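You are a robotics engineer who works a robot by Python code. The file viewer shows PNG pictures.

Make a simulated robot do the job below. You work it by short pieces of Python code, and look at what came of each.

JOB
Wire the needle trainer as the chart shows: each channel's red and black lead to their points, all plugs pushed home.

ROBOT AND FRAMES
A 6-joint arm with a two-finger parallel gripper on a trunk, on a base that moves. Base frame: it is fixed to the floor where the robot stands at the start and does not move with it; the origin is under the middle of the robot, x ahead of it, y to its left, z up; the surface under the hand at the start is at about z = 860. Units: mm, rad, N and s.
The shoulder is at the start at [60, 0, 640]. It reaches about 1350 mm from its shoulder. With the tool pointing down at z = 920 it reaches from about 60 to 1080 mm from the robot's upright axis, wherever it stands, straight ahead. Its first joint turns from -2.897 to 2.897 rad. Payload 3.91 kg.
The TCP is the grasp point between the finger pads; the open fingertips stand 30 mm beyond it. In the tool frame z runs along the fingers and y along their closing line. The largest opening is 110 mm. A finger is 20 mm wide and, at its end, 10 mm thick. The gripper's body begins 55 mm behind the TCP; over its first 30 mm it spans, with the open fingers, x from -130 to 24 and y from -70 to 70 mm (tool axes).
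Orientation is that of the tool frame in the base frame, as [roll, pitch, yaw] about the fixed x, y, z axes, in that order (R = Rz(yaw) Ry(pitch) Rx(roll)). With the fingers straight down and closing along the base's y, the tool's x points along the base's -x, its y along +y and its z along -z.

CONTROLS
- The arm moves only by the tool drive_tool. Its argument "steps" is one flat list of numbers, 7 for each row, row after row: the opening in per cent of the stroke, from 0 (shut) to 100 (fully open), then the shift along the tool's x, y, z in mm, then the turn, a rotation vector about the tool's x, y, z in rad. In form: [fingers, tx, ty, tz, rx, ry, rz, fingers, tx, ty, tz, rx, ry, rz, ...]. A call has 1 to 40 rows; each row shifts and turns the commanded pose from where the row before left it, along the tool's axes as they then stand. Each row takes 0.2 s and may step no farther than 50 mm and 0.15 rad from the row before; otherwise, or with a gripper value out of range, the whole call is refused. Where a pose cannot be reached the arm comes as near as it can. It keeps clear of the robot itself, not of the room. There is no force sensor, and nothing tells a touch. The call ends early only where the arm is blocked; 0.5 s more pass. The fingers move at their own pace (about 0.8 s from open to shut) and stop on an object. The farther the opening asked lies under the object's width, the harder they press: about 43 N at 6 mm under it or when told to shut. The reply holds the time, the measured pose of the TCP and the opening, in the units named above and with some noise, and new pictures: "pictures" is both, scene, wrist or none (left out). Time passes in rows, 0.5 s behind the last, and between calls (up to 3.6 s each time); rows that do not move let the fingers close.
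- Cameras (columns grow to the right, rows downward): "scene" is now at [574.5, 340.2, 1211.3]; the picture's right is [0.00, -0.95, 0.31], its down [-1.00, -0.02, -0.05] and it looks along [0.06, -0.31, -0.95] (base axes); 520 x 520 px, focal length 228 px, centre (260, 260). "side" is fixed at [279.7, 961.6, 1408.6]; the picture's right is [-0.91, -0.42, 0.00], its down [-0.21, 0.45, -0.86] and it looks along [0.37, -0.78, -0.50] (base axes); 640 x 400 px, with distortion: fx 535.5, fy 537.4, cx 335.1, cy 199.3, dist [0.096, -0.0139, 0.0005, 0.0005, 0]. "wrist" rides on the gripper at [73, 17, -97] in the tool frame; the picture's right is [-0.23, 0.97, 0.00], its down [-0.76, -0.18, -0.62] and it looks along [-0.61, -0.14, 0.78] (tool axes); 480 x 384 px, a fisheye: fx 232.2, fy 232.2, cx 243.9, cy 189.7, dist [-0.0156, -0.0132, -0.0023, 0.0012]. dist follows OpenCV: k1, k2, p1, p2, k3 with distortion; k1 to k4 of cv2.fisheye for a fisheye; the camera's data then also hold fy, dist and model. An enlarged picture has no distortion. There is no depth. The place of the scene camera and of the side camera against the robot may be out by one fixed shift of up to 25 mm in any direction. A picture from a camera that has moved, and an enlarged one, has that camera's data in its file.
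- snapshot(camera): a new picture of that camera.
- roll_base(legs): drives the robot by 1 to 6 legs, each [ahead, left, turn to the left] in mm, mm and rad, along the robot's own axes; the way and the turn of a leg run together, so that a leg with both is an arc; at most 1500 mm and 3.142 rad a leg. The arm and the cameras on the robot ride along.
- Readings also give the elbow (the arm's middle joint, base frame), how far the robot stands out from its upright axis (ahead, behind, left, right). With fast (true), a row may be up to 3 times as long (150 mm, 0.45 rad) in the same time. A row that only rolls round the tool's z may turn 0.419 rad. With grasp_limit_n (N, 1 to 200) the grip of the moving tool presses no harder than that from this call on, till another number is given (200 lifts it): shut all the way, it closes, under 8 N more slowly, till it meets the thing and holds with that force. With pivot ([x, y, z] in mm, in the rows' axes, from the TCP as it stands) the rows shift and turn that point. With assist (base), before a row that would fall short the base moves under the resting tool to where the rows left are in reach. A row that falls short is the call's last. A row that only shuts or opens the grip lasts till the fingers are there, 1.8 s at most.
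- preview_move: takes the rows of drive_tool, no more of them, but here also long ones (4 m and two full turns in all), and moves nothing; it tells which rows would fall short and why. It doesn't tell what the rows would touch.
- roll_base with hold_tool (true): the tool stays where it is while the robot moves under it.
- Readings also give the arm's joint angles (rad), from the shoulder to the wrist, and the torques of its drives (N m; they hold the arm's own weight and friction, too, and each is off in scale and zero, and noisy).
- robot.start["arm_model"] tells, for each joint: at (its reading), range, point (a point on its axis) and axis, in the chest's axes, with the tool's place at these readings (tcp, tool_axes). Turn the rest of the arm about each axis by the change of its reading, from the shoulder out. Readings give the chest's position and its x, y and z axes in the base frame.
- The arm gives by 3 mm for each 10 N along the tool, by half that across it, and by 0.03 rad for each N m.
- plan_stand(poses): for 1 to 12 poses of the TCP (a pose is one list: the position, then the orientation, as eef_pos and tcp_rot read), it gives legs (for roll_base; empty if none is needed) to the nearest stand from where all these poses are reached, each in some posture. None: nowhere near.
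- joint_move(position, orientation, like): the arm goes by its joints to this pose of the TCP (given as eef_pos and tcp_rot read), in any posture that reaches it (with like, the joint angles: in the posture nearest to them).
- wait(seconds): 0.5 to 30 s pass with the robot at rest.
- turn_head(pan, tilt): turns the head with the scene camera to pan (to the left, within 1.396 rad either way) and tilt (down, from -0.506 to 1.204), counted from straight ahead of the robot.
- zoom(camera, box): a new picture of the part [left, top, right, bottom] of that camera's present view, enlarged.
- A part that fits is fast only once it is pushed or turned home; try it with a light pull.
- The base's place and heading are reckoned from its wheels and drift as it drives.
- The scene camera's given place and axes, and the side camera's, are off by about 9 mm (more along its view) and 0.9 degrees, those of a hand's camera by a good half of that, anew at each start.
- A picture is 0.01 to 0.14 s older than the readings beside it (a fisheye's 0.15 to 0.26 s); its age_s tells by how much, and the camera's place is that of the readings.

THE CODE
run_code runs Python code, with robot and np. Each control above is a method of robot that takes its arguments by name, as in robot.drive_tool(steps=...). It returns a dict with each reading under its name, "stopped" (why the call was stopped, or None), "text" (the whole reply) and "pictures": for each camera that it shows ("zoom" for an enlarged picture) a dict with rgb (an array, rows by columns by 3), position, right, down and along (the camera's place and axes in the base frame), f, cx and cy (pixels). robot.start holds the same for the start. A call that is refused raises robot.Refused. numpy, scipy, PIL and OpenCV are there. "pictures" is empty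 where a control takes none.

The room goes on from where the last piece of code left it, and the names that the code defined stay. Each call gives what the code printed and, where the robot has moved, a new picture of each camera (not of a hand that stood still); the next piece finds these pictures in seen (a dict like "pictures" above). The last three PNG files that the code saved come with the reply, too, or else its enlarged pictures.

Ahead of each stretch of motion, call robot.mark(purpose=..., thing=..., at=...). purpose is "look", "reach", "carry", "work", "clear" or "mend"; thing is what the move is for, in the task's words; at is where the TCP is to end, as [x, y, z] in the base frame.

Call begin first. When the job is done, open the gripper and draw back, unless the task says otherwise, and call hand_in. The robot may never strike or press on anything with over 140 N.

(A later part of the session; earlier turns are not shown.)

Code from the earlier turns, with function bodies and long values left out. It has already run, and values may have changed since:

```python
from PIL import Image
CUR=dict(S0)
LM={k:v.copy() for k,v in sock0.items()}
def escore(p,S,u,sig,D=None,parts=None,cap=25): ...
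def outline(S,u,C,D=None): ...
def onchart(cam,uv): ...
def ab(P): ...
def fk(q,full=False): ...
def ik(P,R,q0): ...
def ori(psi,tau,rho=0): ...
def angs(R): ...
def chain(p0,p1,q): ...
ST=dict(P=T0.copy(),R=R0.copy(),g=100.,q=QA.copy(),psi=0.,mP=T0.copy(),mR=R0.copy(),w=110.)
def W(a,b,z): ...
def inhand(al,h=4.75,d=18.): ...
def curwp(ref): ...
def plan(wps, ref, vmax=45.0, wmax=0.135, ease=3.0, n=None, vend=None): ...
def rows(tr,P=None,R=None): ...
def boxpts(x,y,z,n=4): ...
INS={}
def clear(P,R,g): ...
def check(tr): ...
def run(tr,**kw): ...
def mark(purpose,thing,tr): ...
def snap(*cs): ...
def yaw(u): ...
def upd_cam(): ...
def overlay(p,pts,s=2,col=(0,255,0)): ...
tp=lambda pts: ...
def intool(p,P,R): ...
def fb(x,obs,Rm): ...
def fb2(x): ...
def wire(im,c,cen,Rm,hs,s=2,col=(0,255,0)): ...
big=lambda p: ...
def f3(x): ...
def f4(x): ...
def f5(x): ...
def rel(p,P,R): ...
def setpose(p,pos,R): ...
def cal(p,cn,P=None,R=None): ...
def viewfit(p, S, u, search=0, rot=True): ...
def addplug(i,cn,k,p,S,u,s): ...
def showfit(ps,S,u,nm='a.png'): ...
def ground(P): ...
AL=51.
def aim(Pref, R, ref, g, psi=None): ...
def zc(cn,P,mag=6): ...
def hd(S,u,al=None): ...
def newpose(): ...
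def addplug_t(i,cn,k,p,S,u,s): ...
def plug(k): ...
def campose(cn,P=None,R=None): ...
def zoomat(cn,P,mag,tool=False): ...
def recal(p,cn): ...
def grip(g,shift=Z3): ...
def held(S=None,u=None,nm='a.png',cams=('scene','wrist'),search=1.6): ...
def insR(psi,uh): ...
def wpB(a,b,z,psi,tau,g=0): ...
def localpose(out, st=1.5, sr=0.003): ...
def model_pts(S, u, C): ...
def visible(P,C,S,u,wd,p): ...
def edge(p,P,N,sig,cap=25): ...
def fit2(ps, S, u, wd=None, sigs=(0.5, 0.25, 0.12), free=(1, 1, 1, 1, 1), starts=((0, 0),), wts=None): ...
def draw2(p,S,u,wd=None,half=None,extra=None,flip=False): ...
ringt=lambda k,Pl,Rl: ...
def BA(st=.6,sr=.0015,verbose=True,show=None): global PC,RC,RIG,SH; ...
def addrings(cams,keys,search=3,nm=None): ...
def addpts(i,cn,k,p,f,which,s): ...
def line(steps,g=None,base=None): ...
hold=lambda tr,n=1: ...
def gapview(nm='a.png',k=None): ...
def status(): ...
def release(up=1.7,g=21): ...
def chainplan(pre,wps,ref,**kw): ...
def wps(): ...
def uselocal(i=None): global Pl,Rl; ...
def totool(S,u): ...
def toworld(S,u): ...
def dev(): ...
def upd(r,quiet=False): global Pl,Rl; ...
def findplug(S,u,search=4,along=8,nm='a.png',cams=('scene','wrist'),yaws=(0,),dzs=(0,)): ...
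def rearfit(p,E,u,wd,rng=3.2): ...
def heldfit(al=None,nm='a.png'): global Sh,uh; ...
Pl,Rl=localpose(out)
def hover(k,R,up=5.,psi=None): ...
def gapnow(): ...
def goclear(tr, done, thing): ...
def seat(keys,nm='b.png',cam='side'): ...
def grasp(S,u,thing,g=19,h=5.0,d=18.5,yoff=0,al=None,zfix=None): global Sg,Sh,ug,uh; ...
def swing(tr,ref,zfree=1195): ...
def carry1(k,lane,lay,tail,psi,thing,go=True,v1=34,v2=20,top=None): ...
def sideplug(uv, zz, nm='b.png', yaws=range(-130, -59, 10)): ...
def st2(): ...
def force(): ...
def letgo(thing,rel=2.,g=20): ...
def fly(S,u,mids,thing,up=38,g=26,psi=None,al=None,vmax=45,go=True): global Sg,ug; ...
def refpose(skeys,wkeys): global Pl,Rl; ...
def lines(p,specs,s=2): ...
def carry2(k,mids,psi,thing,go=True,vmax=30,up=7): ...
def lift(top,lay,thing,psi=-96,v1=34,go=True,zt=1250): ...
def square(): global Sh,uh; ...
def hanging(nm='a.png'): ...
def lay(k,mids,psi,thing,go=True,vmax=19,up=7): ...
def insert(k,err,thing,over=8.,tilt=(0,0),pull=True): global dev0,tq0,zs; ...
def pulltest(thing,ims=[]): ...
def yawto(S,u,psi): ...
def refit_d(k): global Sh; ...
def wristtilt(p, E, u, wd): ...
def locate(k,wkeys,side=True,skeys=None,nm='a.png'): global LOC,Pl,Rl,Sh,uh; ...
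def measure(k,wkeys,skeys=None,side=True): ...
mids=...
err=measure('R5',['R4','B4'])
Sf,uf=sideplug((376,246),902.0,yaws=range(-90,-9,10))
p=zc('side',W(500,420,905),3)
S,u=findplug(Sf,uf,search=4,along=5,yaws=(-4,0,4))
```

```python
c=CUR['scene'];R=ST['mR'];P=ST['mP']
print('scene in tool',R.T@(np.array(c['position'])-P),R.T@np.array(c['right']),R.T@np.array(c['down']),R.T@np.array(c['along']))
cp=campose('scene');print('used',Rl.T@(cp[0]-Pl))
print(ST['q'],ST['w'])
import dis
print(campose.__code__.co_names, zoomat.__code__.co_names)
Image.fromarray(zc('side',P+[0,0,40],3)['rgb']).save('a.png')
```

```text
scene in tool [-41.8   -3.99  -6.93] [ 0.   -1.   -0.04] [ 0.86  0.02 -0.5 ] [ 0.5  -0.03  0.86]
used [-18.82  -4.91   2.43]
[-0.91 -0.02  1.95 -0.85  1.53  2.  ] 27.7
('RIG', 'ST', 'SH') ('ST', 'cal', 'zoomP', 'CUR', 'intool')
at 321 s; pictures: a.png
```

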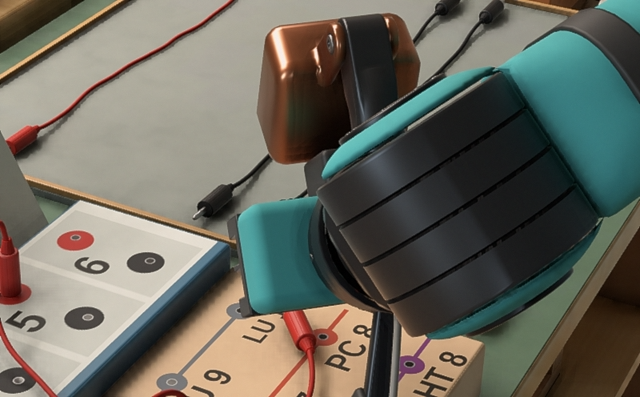

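```python
grasp(S,u,'free plug of channel 5 red lead',g=18,h=4.7);square()
print(ST['w']);assert 9.7<ST['w']<11.6
tr=carry2('LU7',[(492,362,975,-62,-27),(497,430,1025,-80,4),(508,515,1035,-96,29),(516,530,1000,-102,None),(523,501,948,-102,None)],-102,'red plug to LU7',go=False)
```

```text
6 rows; max step 8.8 mm 0.018 rad; joint margin 0.47 at (1, 4); max dq 0.02 {'body': (23.4, 5), 'head': (94.5, 5), 'cam': (20.0, 5), 'wrist': (53.4, 5), 'fing': (0.8, 5)}
t 323.1 tcp [505.7 322.3 921.8] meas-cmd [ 1.21 -1.67 -2.11] rot [-0.24  0.17 -0.2 ] w 10.0 stopped None
rear h 5.76 d 18.50 y 0.02 pitch -0.0 yaw 0.0 0.95 
held h 5.48 d 17.85 y 0.05 pitch -2.0 yaw -0.5 0.73
10.0
23 rows; max step 29.4 mm 0.135 rad; joint margin 0.43 at (7, 4); max dq 0.13 {'body': (26.3, 0), 'head': (38.9, 22), 'cam': (24.2, 0), 'wrist': (57.4, 0), 'fing': (4.4, 0)}
at 323 s; pictures: scene, wrist, side, a.png
```

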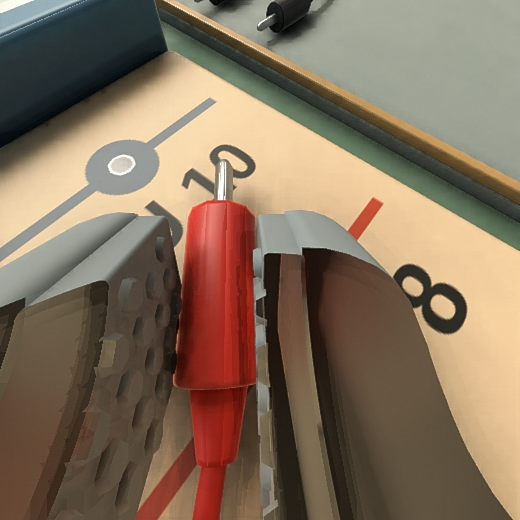

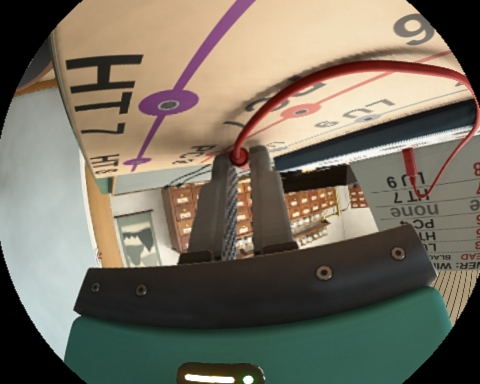

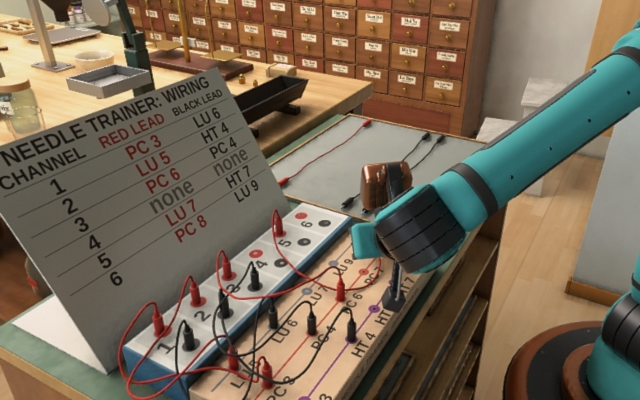

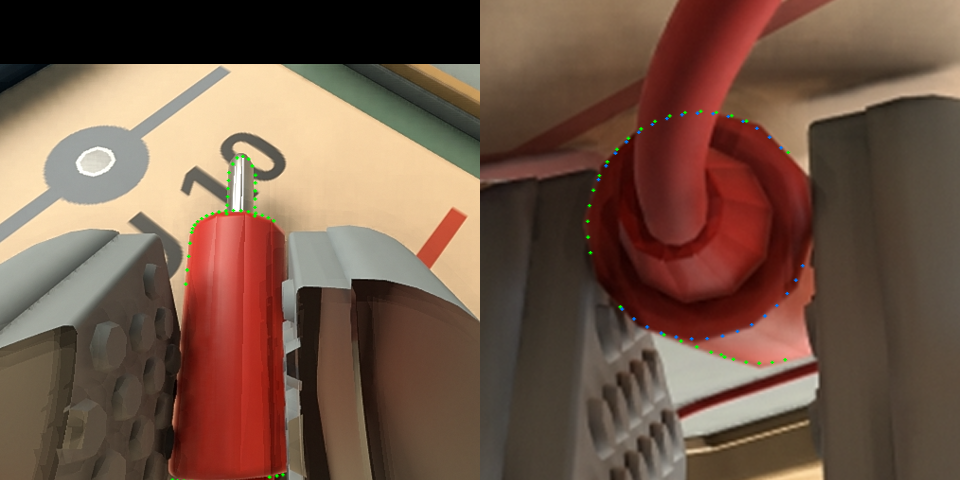

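```python
tr=carry2('LU7',[(492,362,975,-62,-27),(497,430,1025,-80,4),(510,512,1035,-96,29),(518,526,1000,-102,None),(524,500,948,-102,None)],-102,'red plug to LU7')
err=measure('LU7',['B4','LU9','HT5'])
```

```text
23 rows; max step 29.3 mm 0.134 rad; joint margin 0.43 at (7, 4); max dq 0.13 {'body': (26.3, 0), 'head': (38.9, 22), 'cam': (24.2, 0), 'wrist': (57.4, 0), 'fing': (4.4, 0)}
t 327.8 tcp [567.1 421.3 953.6] meas-cmd [ 2.9  -2.5  -1.35] rot [-0.39  0.13  0.13] w 10.0 stopped None
[('s', 'LU7', [2.1, -0.8]), ('w', 'B4', [1.9, -1.0]), ('w', 'HT5', [2.5, -1.0])]
local corr [-1.87  0.92 -0.03] [0.   0.19 0.02] res [0.4 1.2 1.1]
wrist only: h 5.52 d 17.86 y 0.16 pitch -1.0 yaw 0.0 rear 0.81 tilt 0.44
hand cameras only: tip-socket [-0.52 -0.51  8.2 ]
side score 0.66 offset [ 0.05 -0.26  0.32]
scene 1.04 joint: h 5.62 d 17.28 y 0.21 pitch -1.0 yaw -0.1 res [0.4 0.2 0.1 0.3 0.8 0.7]
tip-socket [-0.55 -0.61  8.25] axis deg [-0.46 -1.07]
at 328 s; pictures: scene, wrist, side, a.png
```

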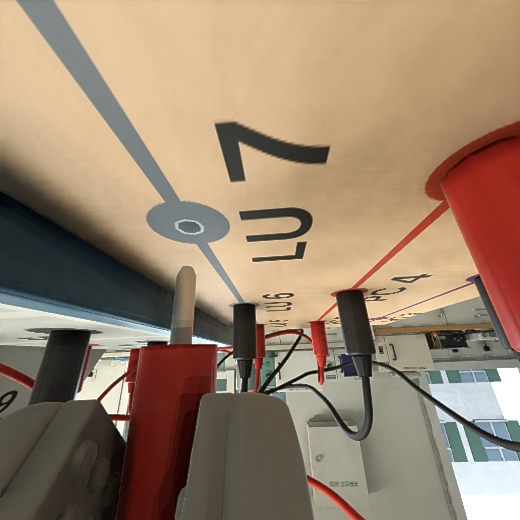

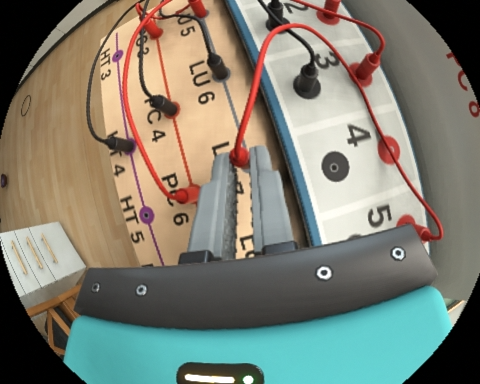

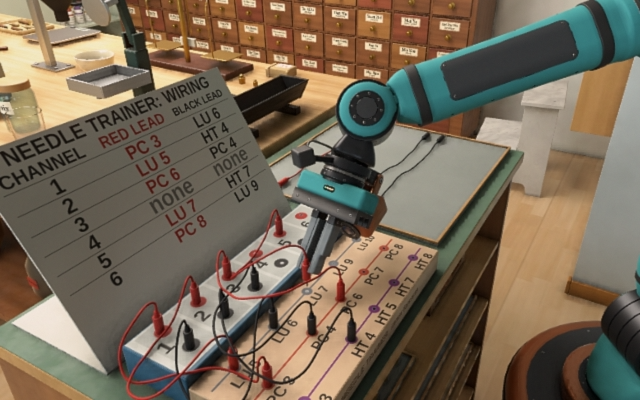

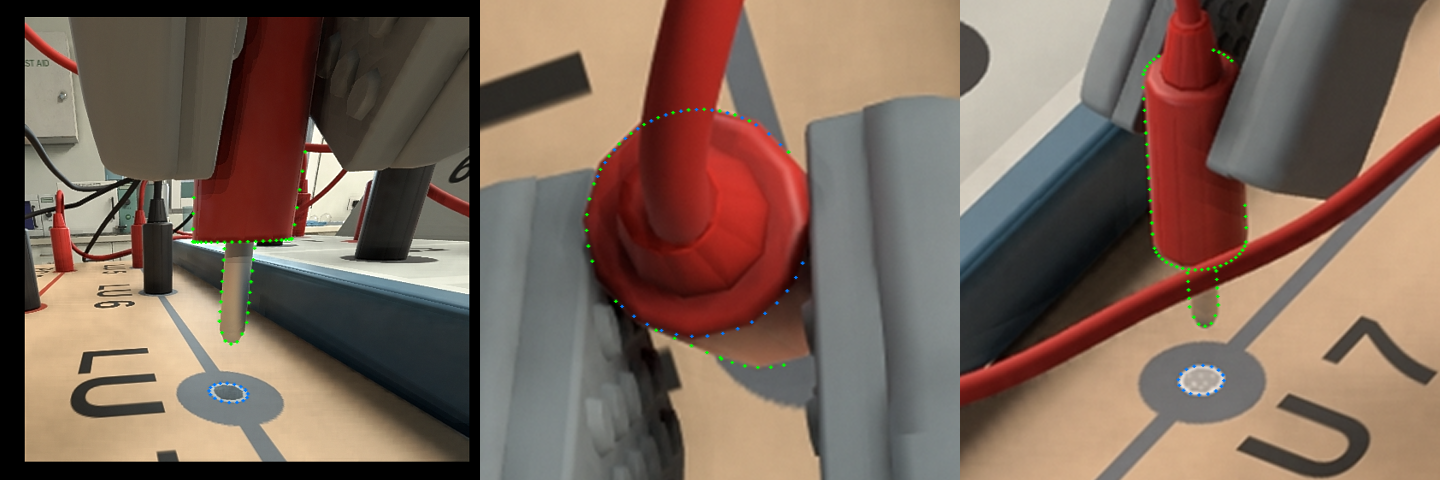

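```python
ok=insert('LU7',err,'red plug in LU7',tilt=(0,-0.7))
```

```text
t 329.4 tcp [565.9 422.1 939.9] meas-cmd [ 1.14 -1.72  0.43] rot [-0.23 -0.24 -0.01] w 10.0 stopped None
   gap 8.97 give [-1.75  0.78  1.79] force 3.2 N
t 330.8 tcp [565.6 422.1 931.5] meas-cmd [ 0.84 -1.72  7.13] rot [ 0.56 -0.35  0.02] w 10.0 stopped None
   gap 0.86 give [-2.05  0.78  8.49] force 12.5 N
t 331.9 tcp [566.5 421.6 931.1] meas-cmd [ 1.74 -2.22 -3.95] rot [-0.67  0.19  0.12] w 10.0 stopped None
   gap -0.01 give [-1.15  0.28 -2.6 ] force -5.1 N
HOLDS
at 332 s; pictures: scene, wrist, side, c.png
```

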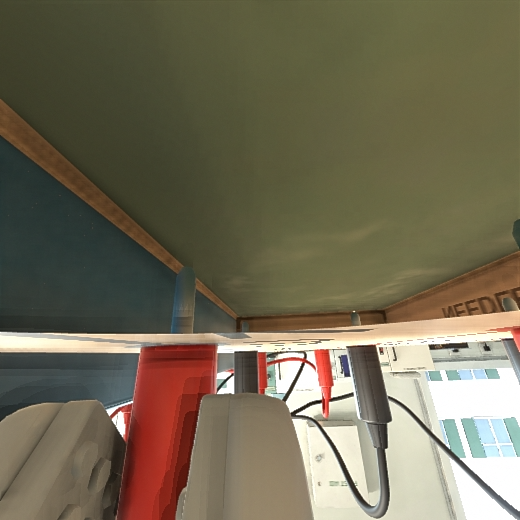

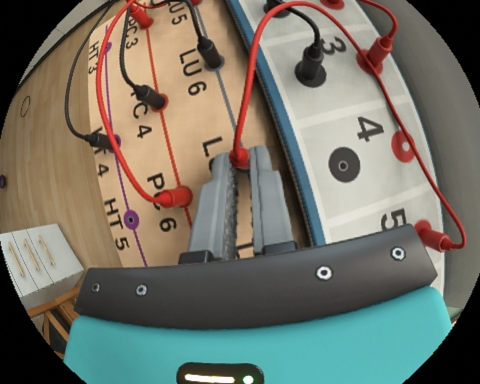

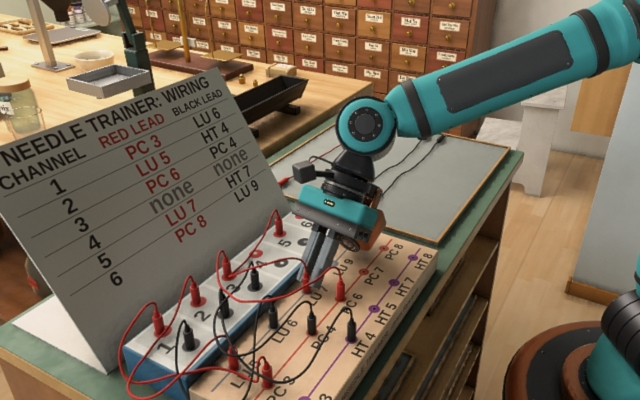

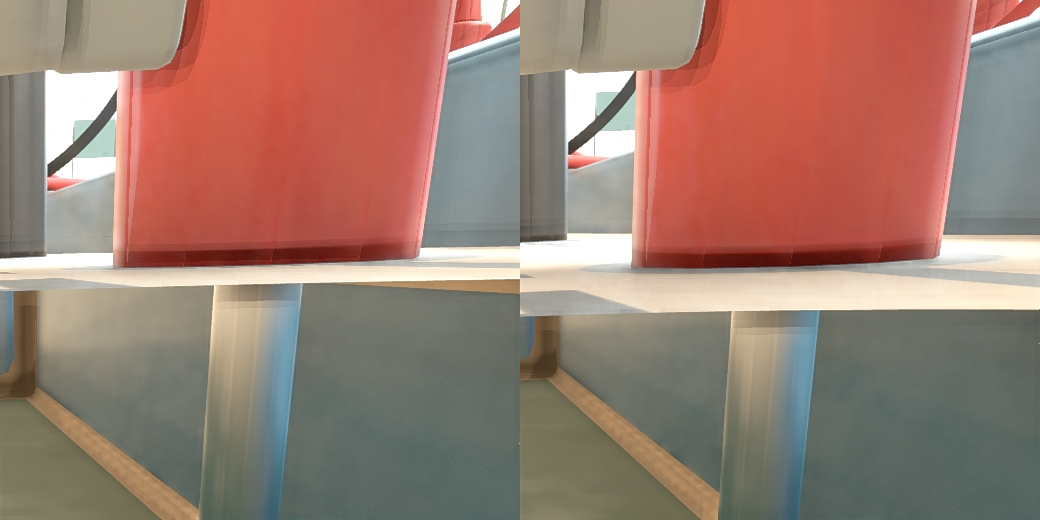

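```python
INS['LU7']=1
letgo('red plug in LU7')
S6,u6=plug('f6')
fly(S6,u6,[wpB(528,380,1000,-100,22,24),wpB(548,110,1020,-97,-18,26),wpB(566,-110,960,-95,-45,26)],'black lead for channel 5',up=34)
snap('scene','wrist','side');seat(['LU7','R5'])
S,u=findplug(S6,u6,search=4,along=5,yaws=(-4,0,4),dzs=(-1.5,0))
```

```text
t 333.8 tcp [562.9 411.2 969.8] meas-cmd [ 0.65 -0.57 -1.02] rot [-0.05  0.06  0.3 ] w 22.0 stopped None
21 rows; max step 44.0 mm 0.118 rad; joint margin 0.37 at (10, 4); max dq 0.12 {'body': (77.1, 18), 'head': (60.3, 0), 'cam': (51.9, 20), 'wrist': (118.3, 20), 'fing': (25.1, 0)}
t 338.8 tcp [ 556.1 -192.1  927.9] meas-cmd [ 2.16 -1.18  0.63] rot [ 0.18 -0.04  0.15] w 28.2 stopped None
LU7 shoulder above ring -0.4 (side -0.0, score 0.78)
R5 shoulder above ring -0.1 (side 0.2, score 0.68)
plug [ 551.13 -228.45  871.1 ] ab [ 570.26 -175.29] yaw -96.4 pitch 0.3 score 0.63 mid z 871.03 | h -30.16 d 19.81 y -1.27 pitch 0.5 yaw -0.9
at 339 s; pictures: scene, wrist, side, b.png, a.png
```

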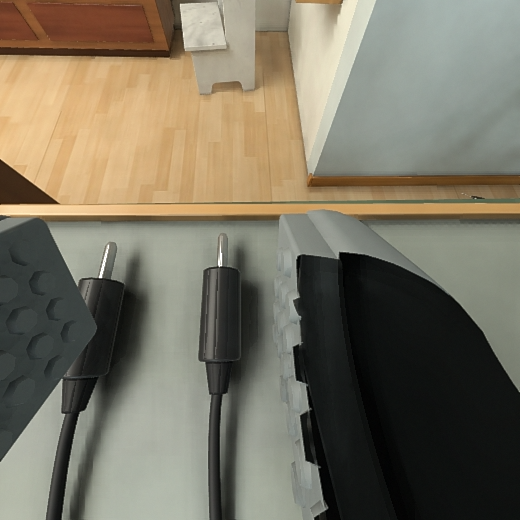

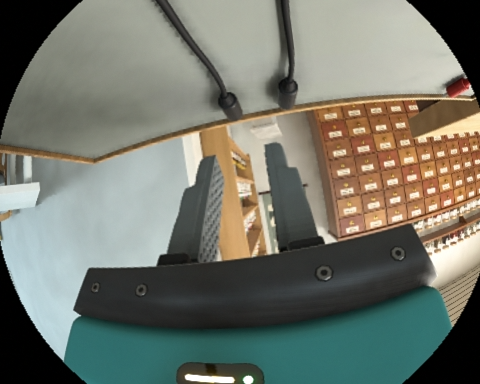

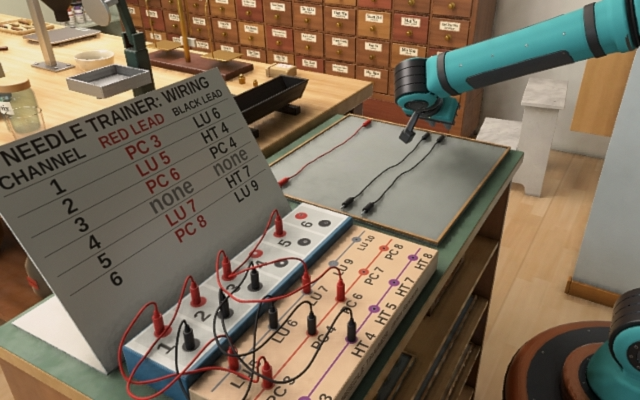

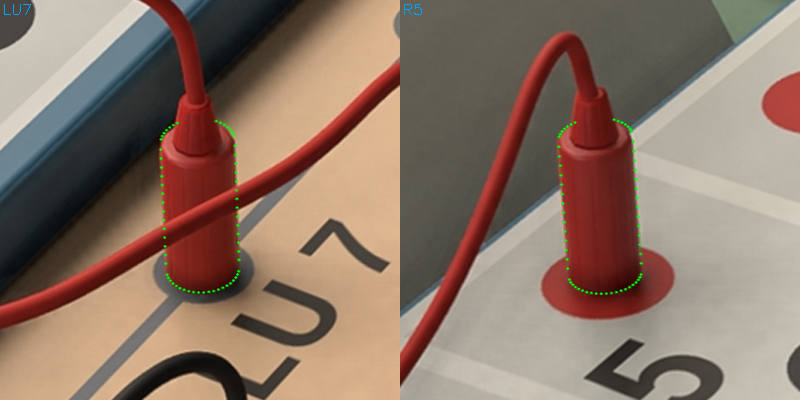

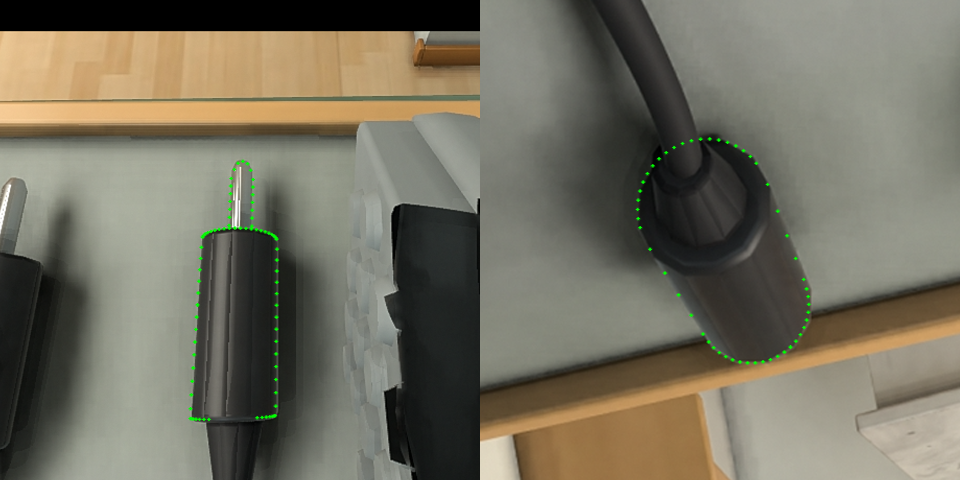

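```python
grasp(S+[0,0,.3],u,'black lead for channel 5',g=18,h=4.8);square()
print(ST['w']);assert 9.7<ST['w']<11.6
tr=lift([(570,-100,1005,-97,-38),(569,30,1130,-97,-12),(565,160,1202,-98,18),(540,250,1245,-97,36)],(501,318),'black lead for channel 5')
```

```text
6 rows; max step 9.7 mm 0.007 rad; joint margin 0.44 at (5, 2); max dq 0.02 {'body': (42.2, 5), 'head': (93.4, 5), 'cam': (16.8, 5), 'wrist': (83.1, 5), 'fing': (-0.2, 5)}
t 341.1 tcp [ 553.5 -192.8  893.6] meas-cmd [ 0.58 -0.83  1.05] rot [-0.08  0.16  0.34] w 10.5 stopped None
rear h 6.07 d 18.50 y 0.10 pitch -0.0 yaw 0.0 0.81 
held h 6.01 d 18.17 y 0.10 pitch 0.1 yaw -0.4 0.72
10.5
26 rows; max step 33.7 mm 0.124 rad; joint margin 0.20 at (15, 4); max dq 0.13 {'body': (45.0, 0), 'head': (96.2, 0), 'cam': (19.6, 0), 'wrist': (85.9, 0), 'fing': (2.7, 0)}
t 347.5 tcp [ 527.1  248.4 1284.9] meas-cmd [ 0.58 -0.23 -0.25] rot [-0.25  0.14 -0.25] w 10.5 stopped None
at 348 s; pictures: scene, wrist, side, a.png
```

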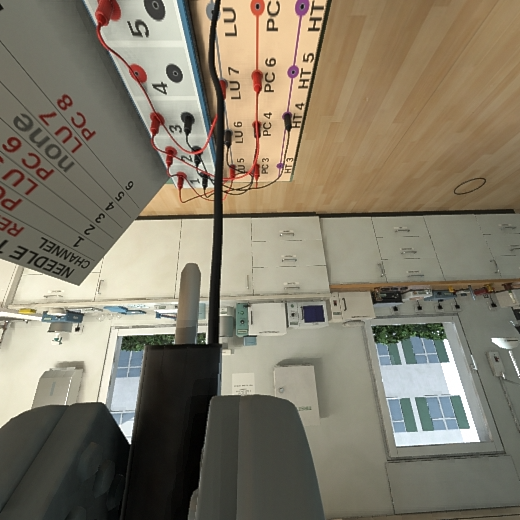

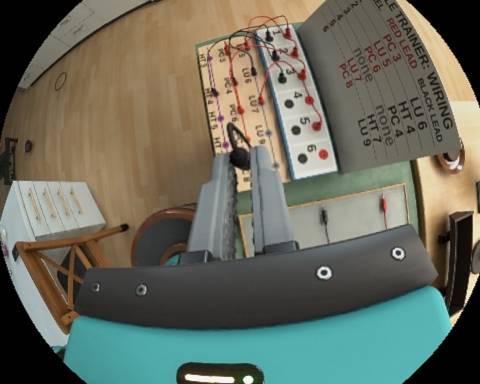

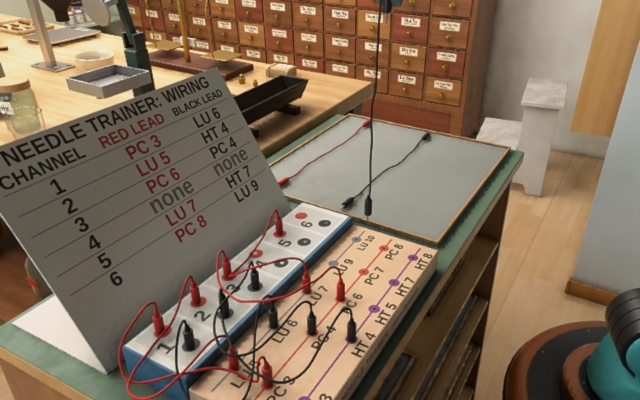

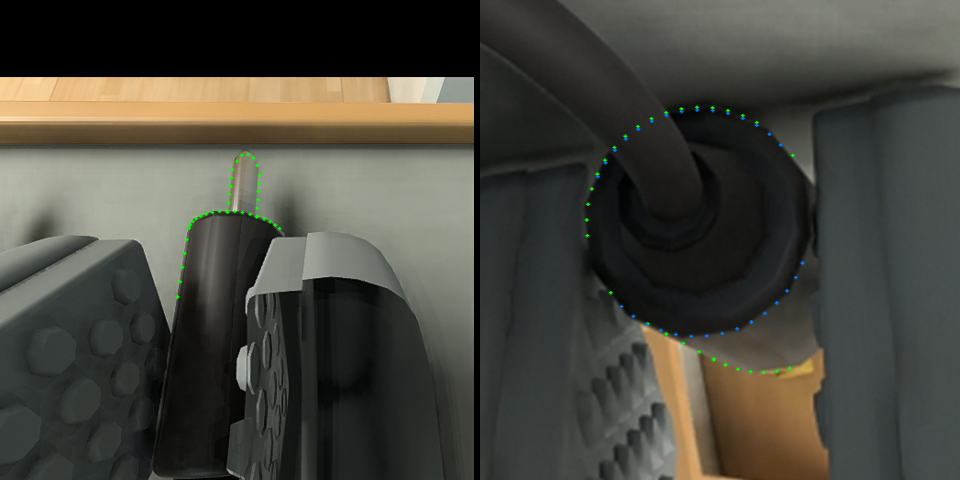

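```python
snap('side','wrist','scene');p,ps=hanging()
```

```text
hand [ 501.61  317.66 1249.65]
at 348 s; pictures: a.png
```

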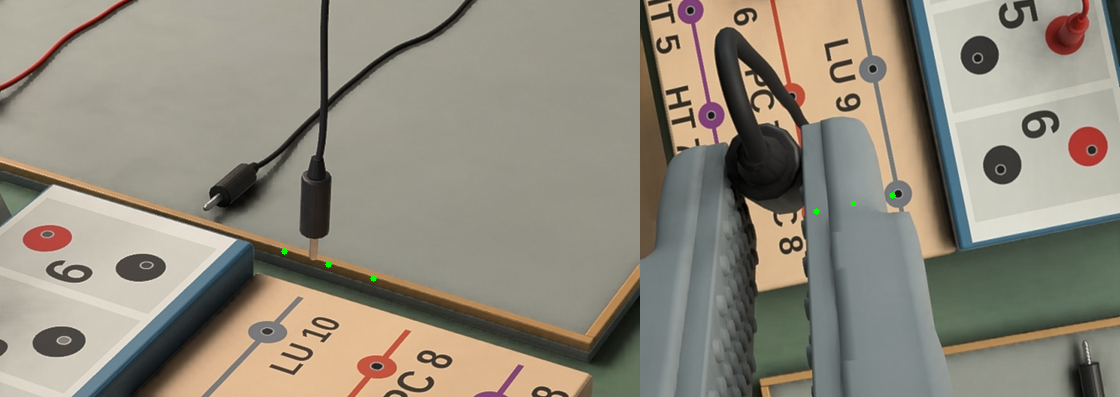

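```python
mids=[(499,319,1228,-96),(493,321,1208,-96),(477,328,1183,-95),(456,337,1155,-93),(440,349,1120,-90),(440,378,1078,-86),(475,408,1032,-81),(535,414,988,-75),(574,410,955,-72)]
tr=lay('B5',mids,-72,'black plug to channel 5',vmax=19)
err=measure('B5',['B4','LU9'])
```

```text
29 rows; max step 18.4 mm 0.027 rad; joint margin 0.42 at (0, 4); max dq 0.05 {'body': (67.4, 26), 'head': (33.9, 28), 'cam': (141.7, 28), 'wrist': (71.2, 28), 'fing': (26.3, 26)}
t 353.6 tcp [625.2 331.7 966.5] meas-cmd [-0.01  0.16 -0.18] rot [-0.51  0.08  0.11] w 10.5 stopped None
[('s', 'B5', [-0.5, 2.6]), ('w', 'B4', [-0.0, 1.0]), ('w', 'LU9', [-0.1, 0.8])]
local corr [ 0.45 -0.58 -1.12] [0.05 0.27 0.14] res [0.6 0.3 1.7]
wrist only: h 6.05 d 18.17 y 0.16 pitch 0.6 yaw 0.0 rear 1.00 tilt 0.92
hand cameras only: tip-socket [-0.91 -0.86  6.37]
side score 0.97 offset [ 0.02 -0.41  0.56]
scene 0.94 joint: h 6.16 d 17.66 y 0.06 pitch 0.7 yaw -0.8 res [0.6 0.5 0.2 1.9 1.4 1.5]
tip-socket [-0.81 -1.02  6.43] axis deg [-0.78 -1.04]
at 354 s; pictures: scene, wrist, side, a.png
```

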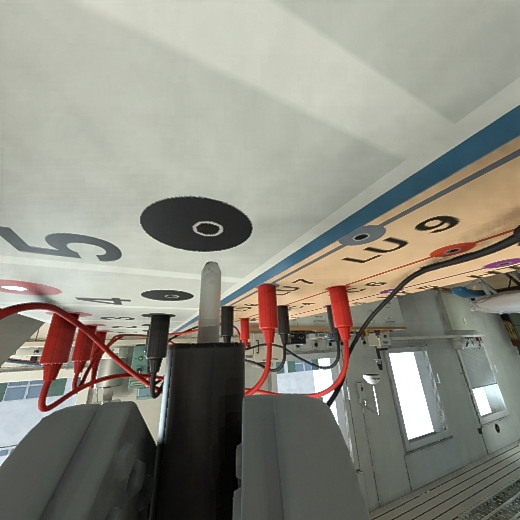

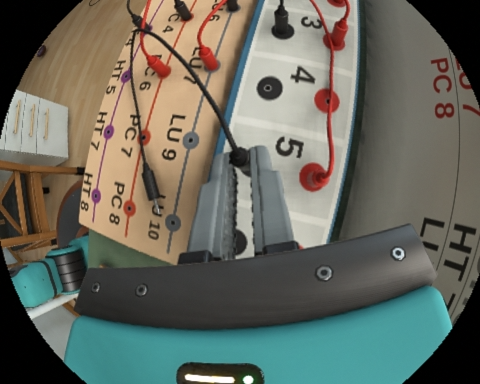

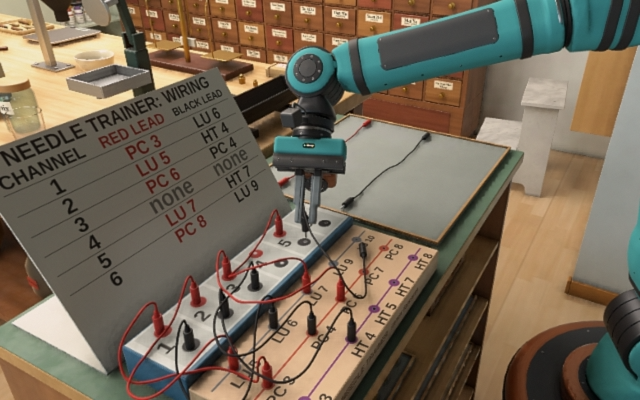

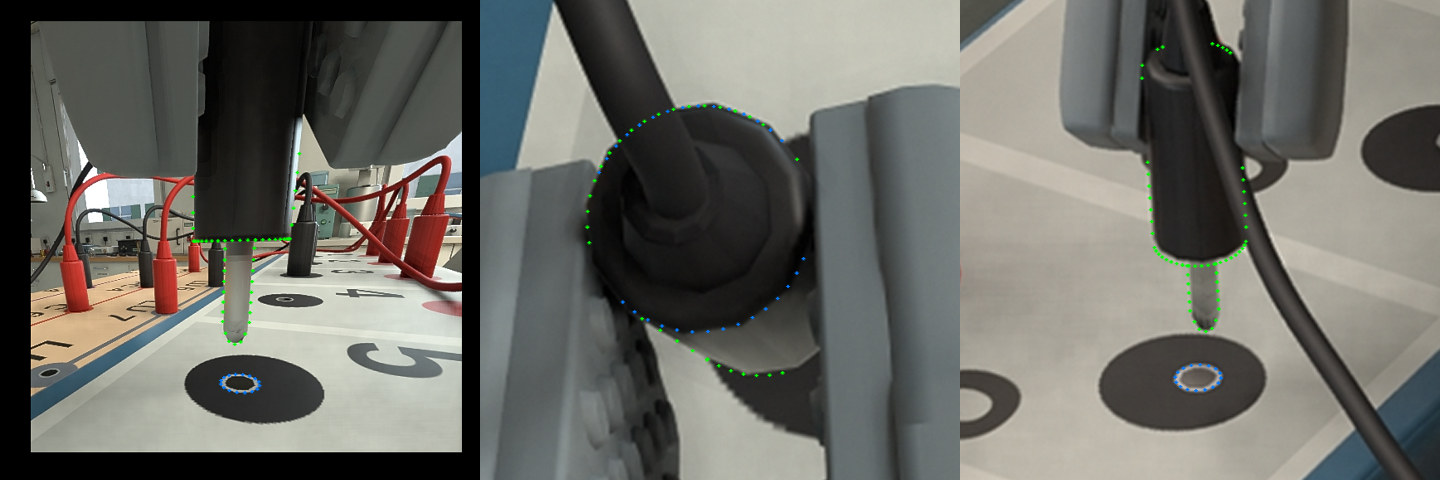

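```python
ok=insert('B5',err,'black plug in channel 5',tilt=(-.5,-.7))
snap('side')
Sf,uf=sideplug((362,249),902.0,yaws=range(-90,-9,10))
p=zc('side',W(490,440,905),3);Image.fromarray(p['rgb']).save('a.png')
```

```text
t 355.4 tcp [626.9 331.2 952.3] meas-cmd [ 1.3  -0.77 -0.76] rot [-0.07  0.07  0.1 ] w 10.5 stopped None
   gap 6.66 give [ 1.31 -0.93 -0.58] force 1.7 N
t 356.8 tcp [624.4 330.6 944.6] meas-cmd [-1.2  -1.37  6.64] rot [ 0.75 -0.02 -0.08] w 10.5 stopped None
   gap -0.76 give [-1.19 -1.53  6.82] force 14.7 N
t 357.9 tcp [626.7 331.8 944.7] meas-cmd [ 1.1  -0.17 -2.28] rot [-0.27  0.28  0.21] w 10.5 stopped None
   gap -0.98 give [ 1.11 -0.33 -2.1 ] force -1.6 N
HOLDS
free plug [538.74 311.98 902.  ] ab [506.81 361.54] yaw -63.6 score 0.68
at 358 s; pictures: scene, wrist, side, c.png, b.png, a.png
```

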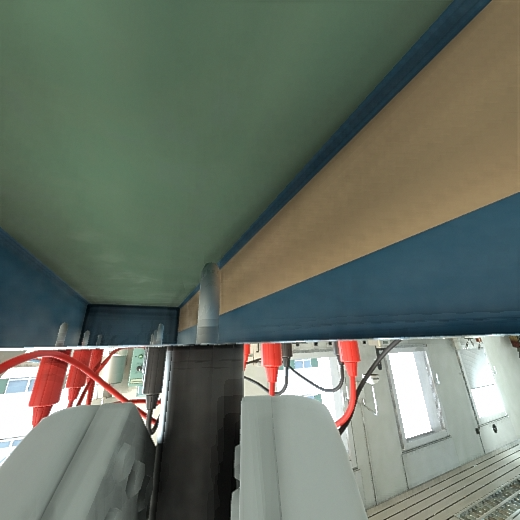

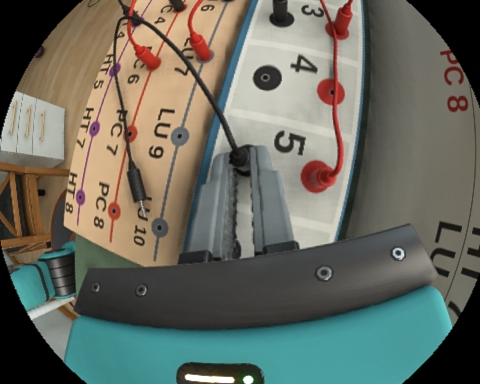

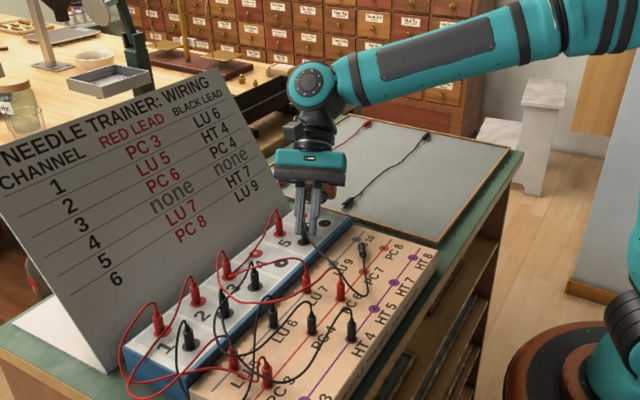

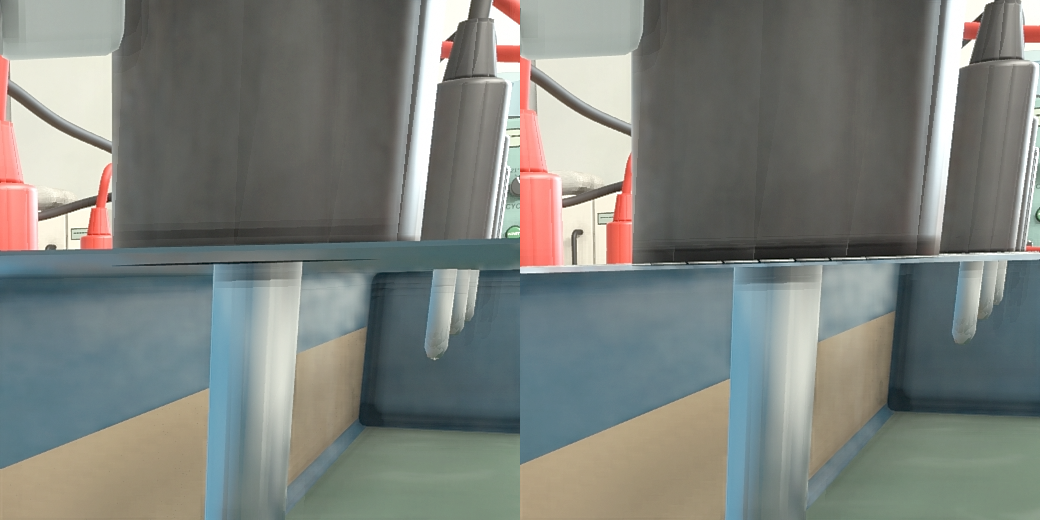

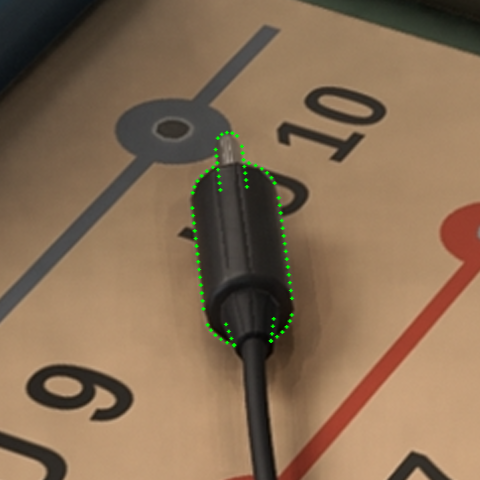

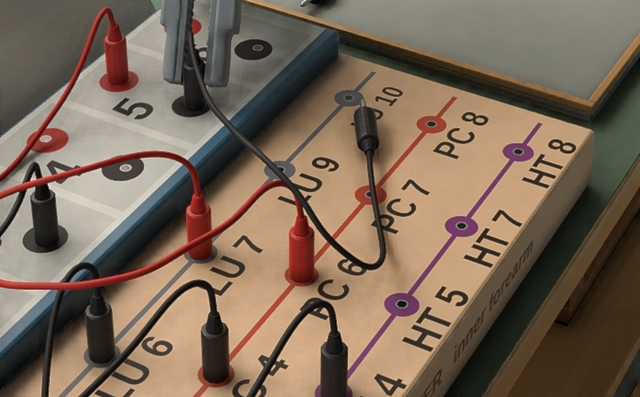

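```python
INS['B5']=1
letgo('black plug in channel 5')
S_,u_=yawto(Sf,uf,-48)
fly(S_,u_,[wpB(545,378,1000,-60,-4,25)],'free plug of channel 5 black lead',up=34,psi=-48,g=28)
snap('scene','wrist','side');seat(['B5'])
refpose(['LU10','PC8'],['PC7','LU9','HT7','HT8'])
S,u=findplug(Sf,uf,search=4,along=5,yaws=(-4,0,4))
```

```text
t 359.9 tcp [630.5 318.6 981.7] meas-cmd [ 1.12 -1.13 -0.64] rot [-0.19 -0.11 -0.06] w 21.6 stopped None
18 rows; max step 18.7 mm 0.126 rad; joint margin 0.49 at (8, 4); max dq 0.13 {'body': (41.9, 17), 'head': (54.0, 0), 'cam': (39.4, 15), 'wrist': (76.9, 0), 'fing': (19.3, 0)}
t 363.5 tcp [521.3 341.5 957.3] meas-cmd [ 2.01 -1.47 -0.35] rot [-0.43 -0.02  0.19] w 30.5 stopped None
B5 shoulder above ring -0.3 (side -0.2, score 0.88)
[('s', 'LU10', [2.2, -0.6]), ('w', 'PC7', [1.5, 0.4]), ('w', 'LU9', [1.5, 0.4]), ('w', 'HT7', [1.7, 0.6]), ('w', 'HT8', [1.8, 0.6])]
local corr [-1.61 -0.19  0.23] [ 0.26  0.22 -0.03] res [3.8 0.1 1.7 0.8 0.5]
plug [539.15 311.57 901.52] ab [507.26 361.17] yaw -63.0 pitch -0.2 score 0.87 mid z 901.56 | h -29.32 d 18.10 y -1.36 pitch -0.2 yaw -15.2
at 364 s; pictures: scene, wrist, side, b.png, a.png
```

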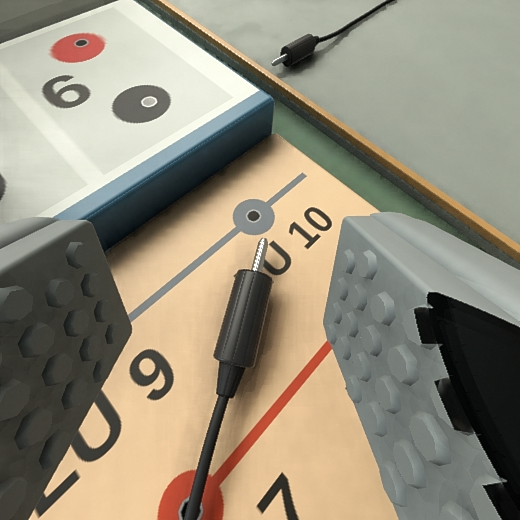

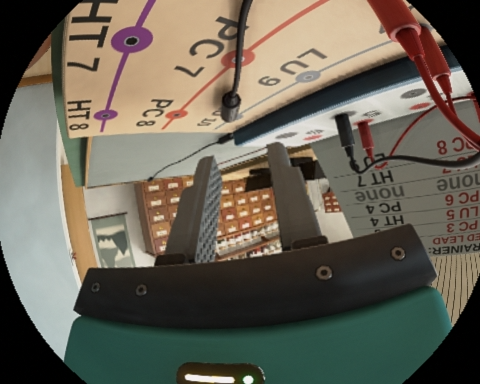

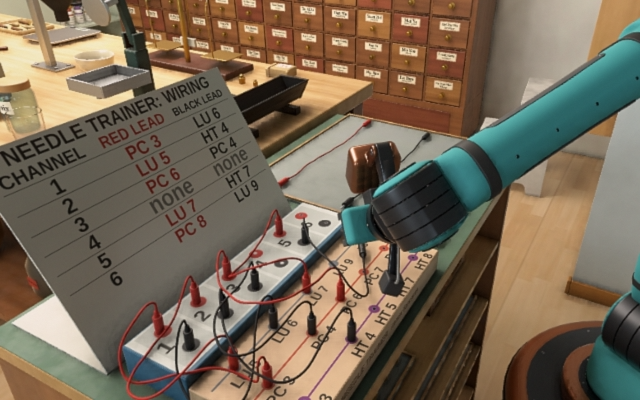

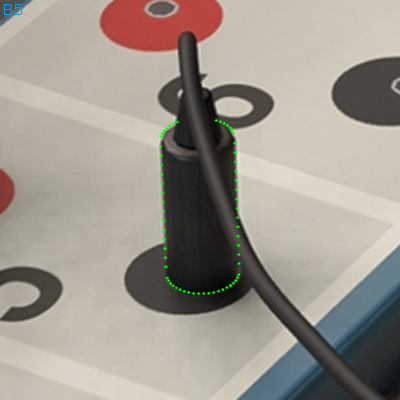

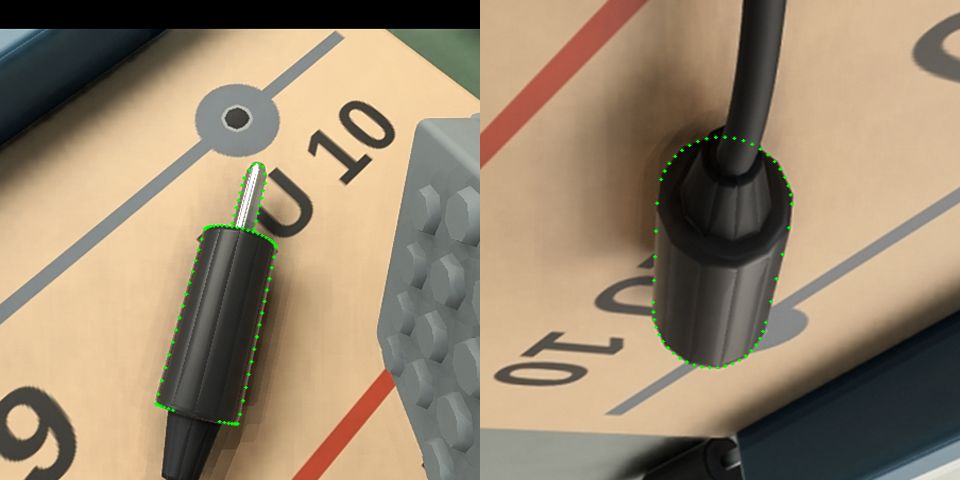

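```python
for ps_ in(-46,-48,-50,-52,-55,-58):
    S_,u_=yawto(S,u,ps_);Sg_,ug_=inhand(AL,h=4.7,d=18.5);R_=ori(ps_,-AL);P_=S_-R_@Sg_
    cam=P_+R_@np.array([73,17,-97]);print(ps_,{k:round(float(v),1) for k,v in clear(P_,R_,24).items()},'cam',ab(cam).round(0),'to HT4 %.0f'%np.linalg.norm((cam-LM['HT4'])[:2]))
p=zc('side',W(450,480,925),4);Image.fromarray(p['rgb']).save('a.png')
```

```text
-46 {'body': 10.4, 'head': 84.0, 'cam': 20.1, 'wrist': 52.3, 'fing': 0.4} cam [403. 479. 928.] to HT4 68
-48 {'body': 11.0, 'head': 83.7, 'cam': 20.1, 'wrist': 50.4, 'fing': 0.4} cam [407. 483. 928.] to HT4 64
-50 {'body': 12.1, 'head': 83.4, 'cam': 17.7, 'wrist': 49.3, 'fing': 0.4} cam [410. 486. 928.] to HT4 60
-52 {'body': 13.9, 'head': 83.2, 'cam': 17.7, 'wrist': 48.7, 'fing': 0.4} cam [414. 489. 928.] to HT4 56
-55 {'body': 17.0, 'head': 82.9, 'cam': 16.7, 'wrist': 48.7, 'fing': 0.4} cam [420. 493. 928.] to HT4 51
-58 {'body': 17.6, 'head': 82.6, 'cam': 11.0, 'wrist': 49.6, 'fing': 0.4} cam [427. 497. 928.] to HT4 47
at 364 s; pictures: a.png
```

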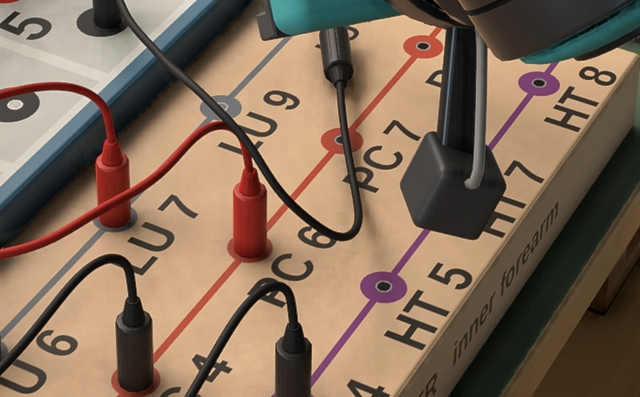

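```python
grasp(*yawto(S,u,-53),'free plug of channel 5 black lead',g=22,h=4.7);square()
print(ST['w']);assert 9.7<ST['w']<11.6
tr=carry2('HT7',[(492,380,985,-60,-30),(455,425,1030,-76,2),(424,465,1025,-91,28),(419,462,985,-97,None),(424,424,945,-97,None)],-97,'black plug to HT7',go=False)
```

```text
6 rows; max step 9.5 mm 0.039 rad; joint margin 0.48 at (2, 4); max dq 0.03 {'body': (14.2, 5), 'head': (83.6, 5), 'cam': (17.9, 5), 'wrist': (48.9, 5), 'fing': (0.4, 5)}
t 366.1 tcp [520.  341.8 922.2] meas-cmd [ 0.11 -1.37 -1.44] rot [-0.06  0.25 -0.02] w 10.5 stopped None
rear h 5.29 d 18.50 y -0.00 pitch -0.0 yaw 0.0 1.07 
held h 5.61 d 17.32 y 0.06 pitch 0.4 yaw -0.6 0.85
10.5
23 rows; max step 28.4 mm 0.133 rad; joint margin 0.40 at (7, 4); max dq 0.13 {'body': (16.7, 0), 'head': (33.8, 20), 'cam': (19.9, 0), 'wrist': (53.3, 0), 'fing': (4.0, 0)}
at 366 s; pictures: scene, wrist, side, a.png
```

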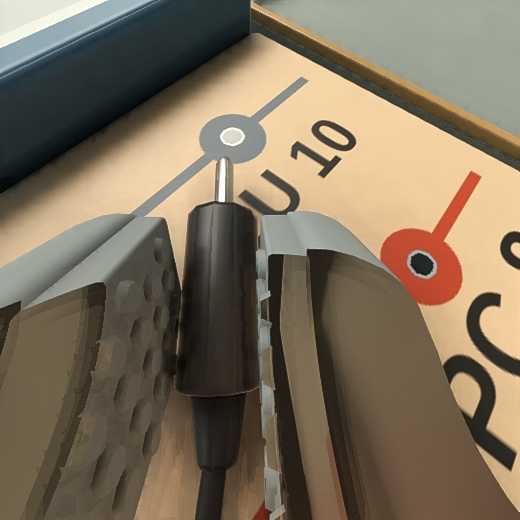

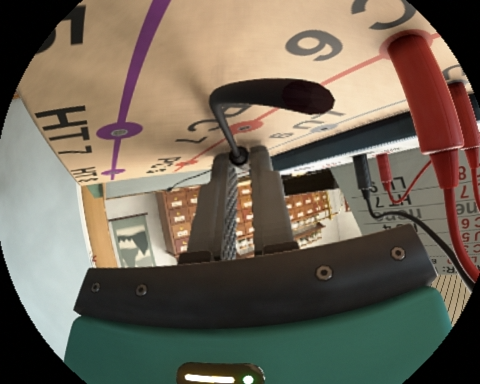

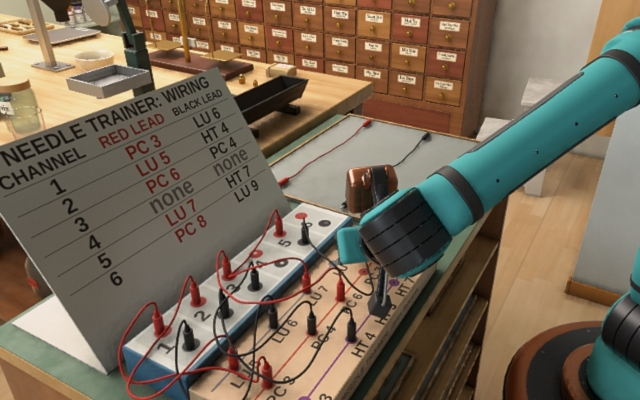

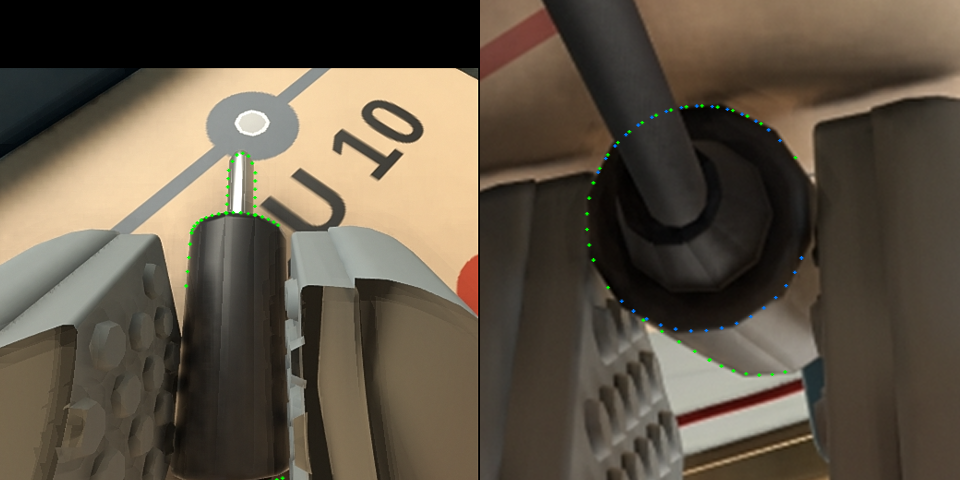

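```python
mids=[(494,374,972,-59,-30),(458,410,1008,-75,2),(428,442,1003,-91,28),(423,436,968,-97,None),(425,420,936,-97,None)]
tr=carry2('HT7',mids,-97,'black plug to HT7')
err=measure('HT7',['HT5','PC7','LU9'])
```

```text
22 rows; max step 26.0 mm 0.132 rad; joint margin 0.44 at (6, 4); max dq 0.12 {'body': (16.6, 0), 'head': (33.8, 19), 'cam': (19.9, 0), 'wrist': (53.2, 0), 'fing': (4.0, 0)}
t 370.6 tcp [461.8 349.4 954.2] meas-cmd [ 1.89 -2.73  1.31] rot [-0.06  0.14  0.03] w 10.5 stopped None
[('s', 'HT7', [3.2, 3.4]), ('w', 'PC7', [1.9, -0.3]), ('w', 'LU9', [2.5, -0.3])]
local corr [-1.67  0.55 -2.21] [-0.   -0.09 -0.02] res [0.4 0.6 0.3]
wrist only: h 5.59 d 17.32 y 0.19 pitch 1.1 yaw 0.0 rear 0.82 tilt 0.52
hand cameras only: tip-socket [ 0.2  -1.15  8.08]
side score 1.10 offset [-0.05 -0.34  0.41]
scene 1.06 joint: h 5.71 d 16.73 y 0.19 pitch 1.2 yaw -0.2 res [0.8 0.1 0.3 0.7 1.  1.4]
tip-socket [ 0.12 -1.32  8.14] axis deg [-0.14 -0.78]
at 371 s; pictures: scene, wrist, side, a.png
```

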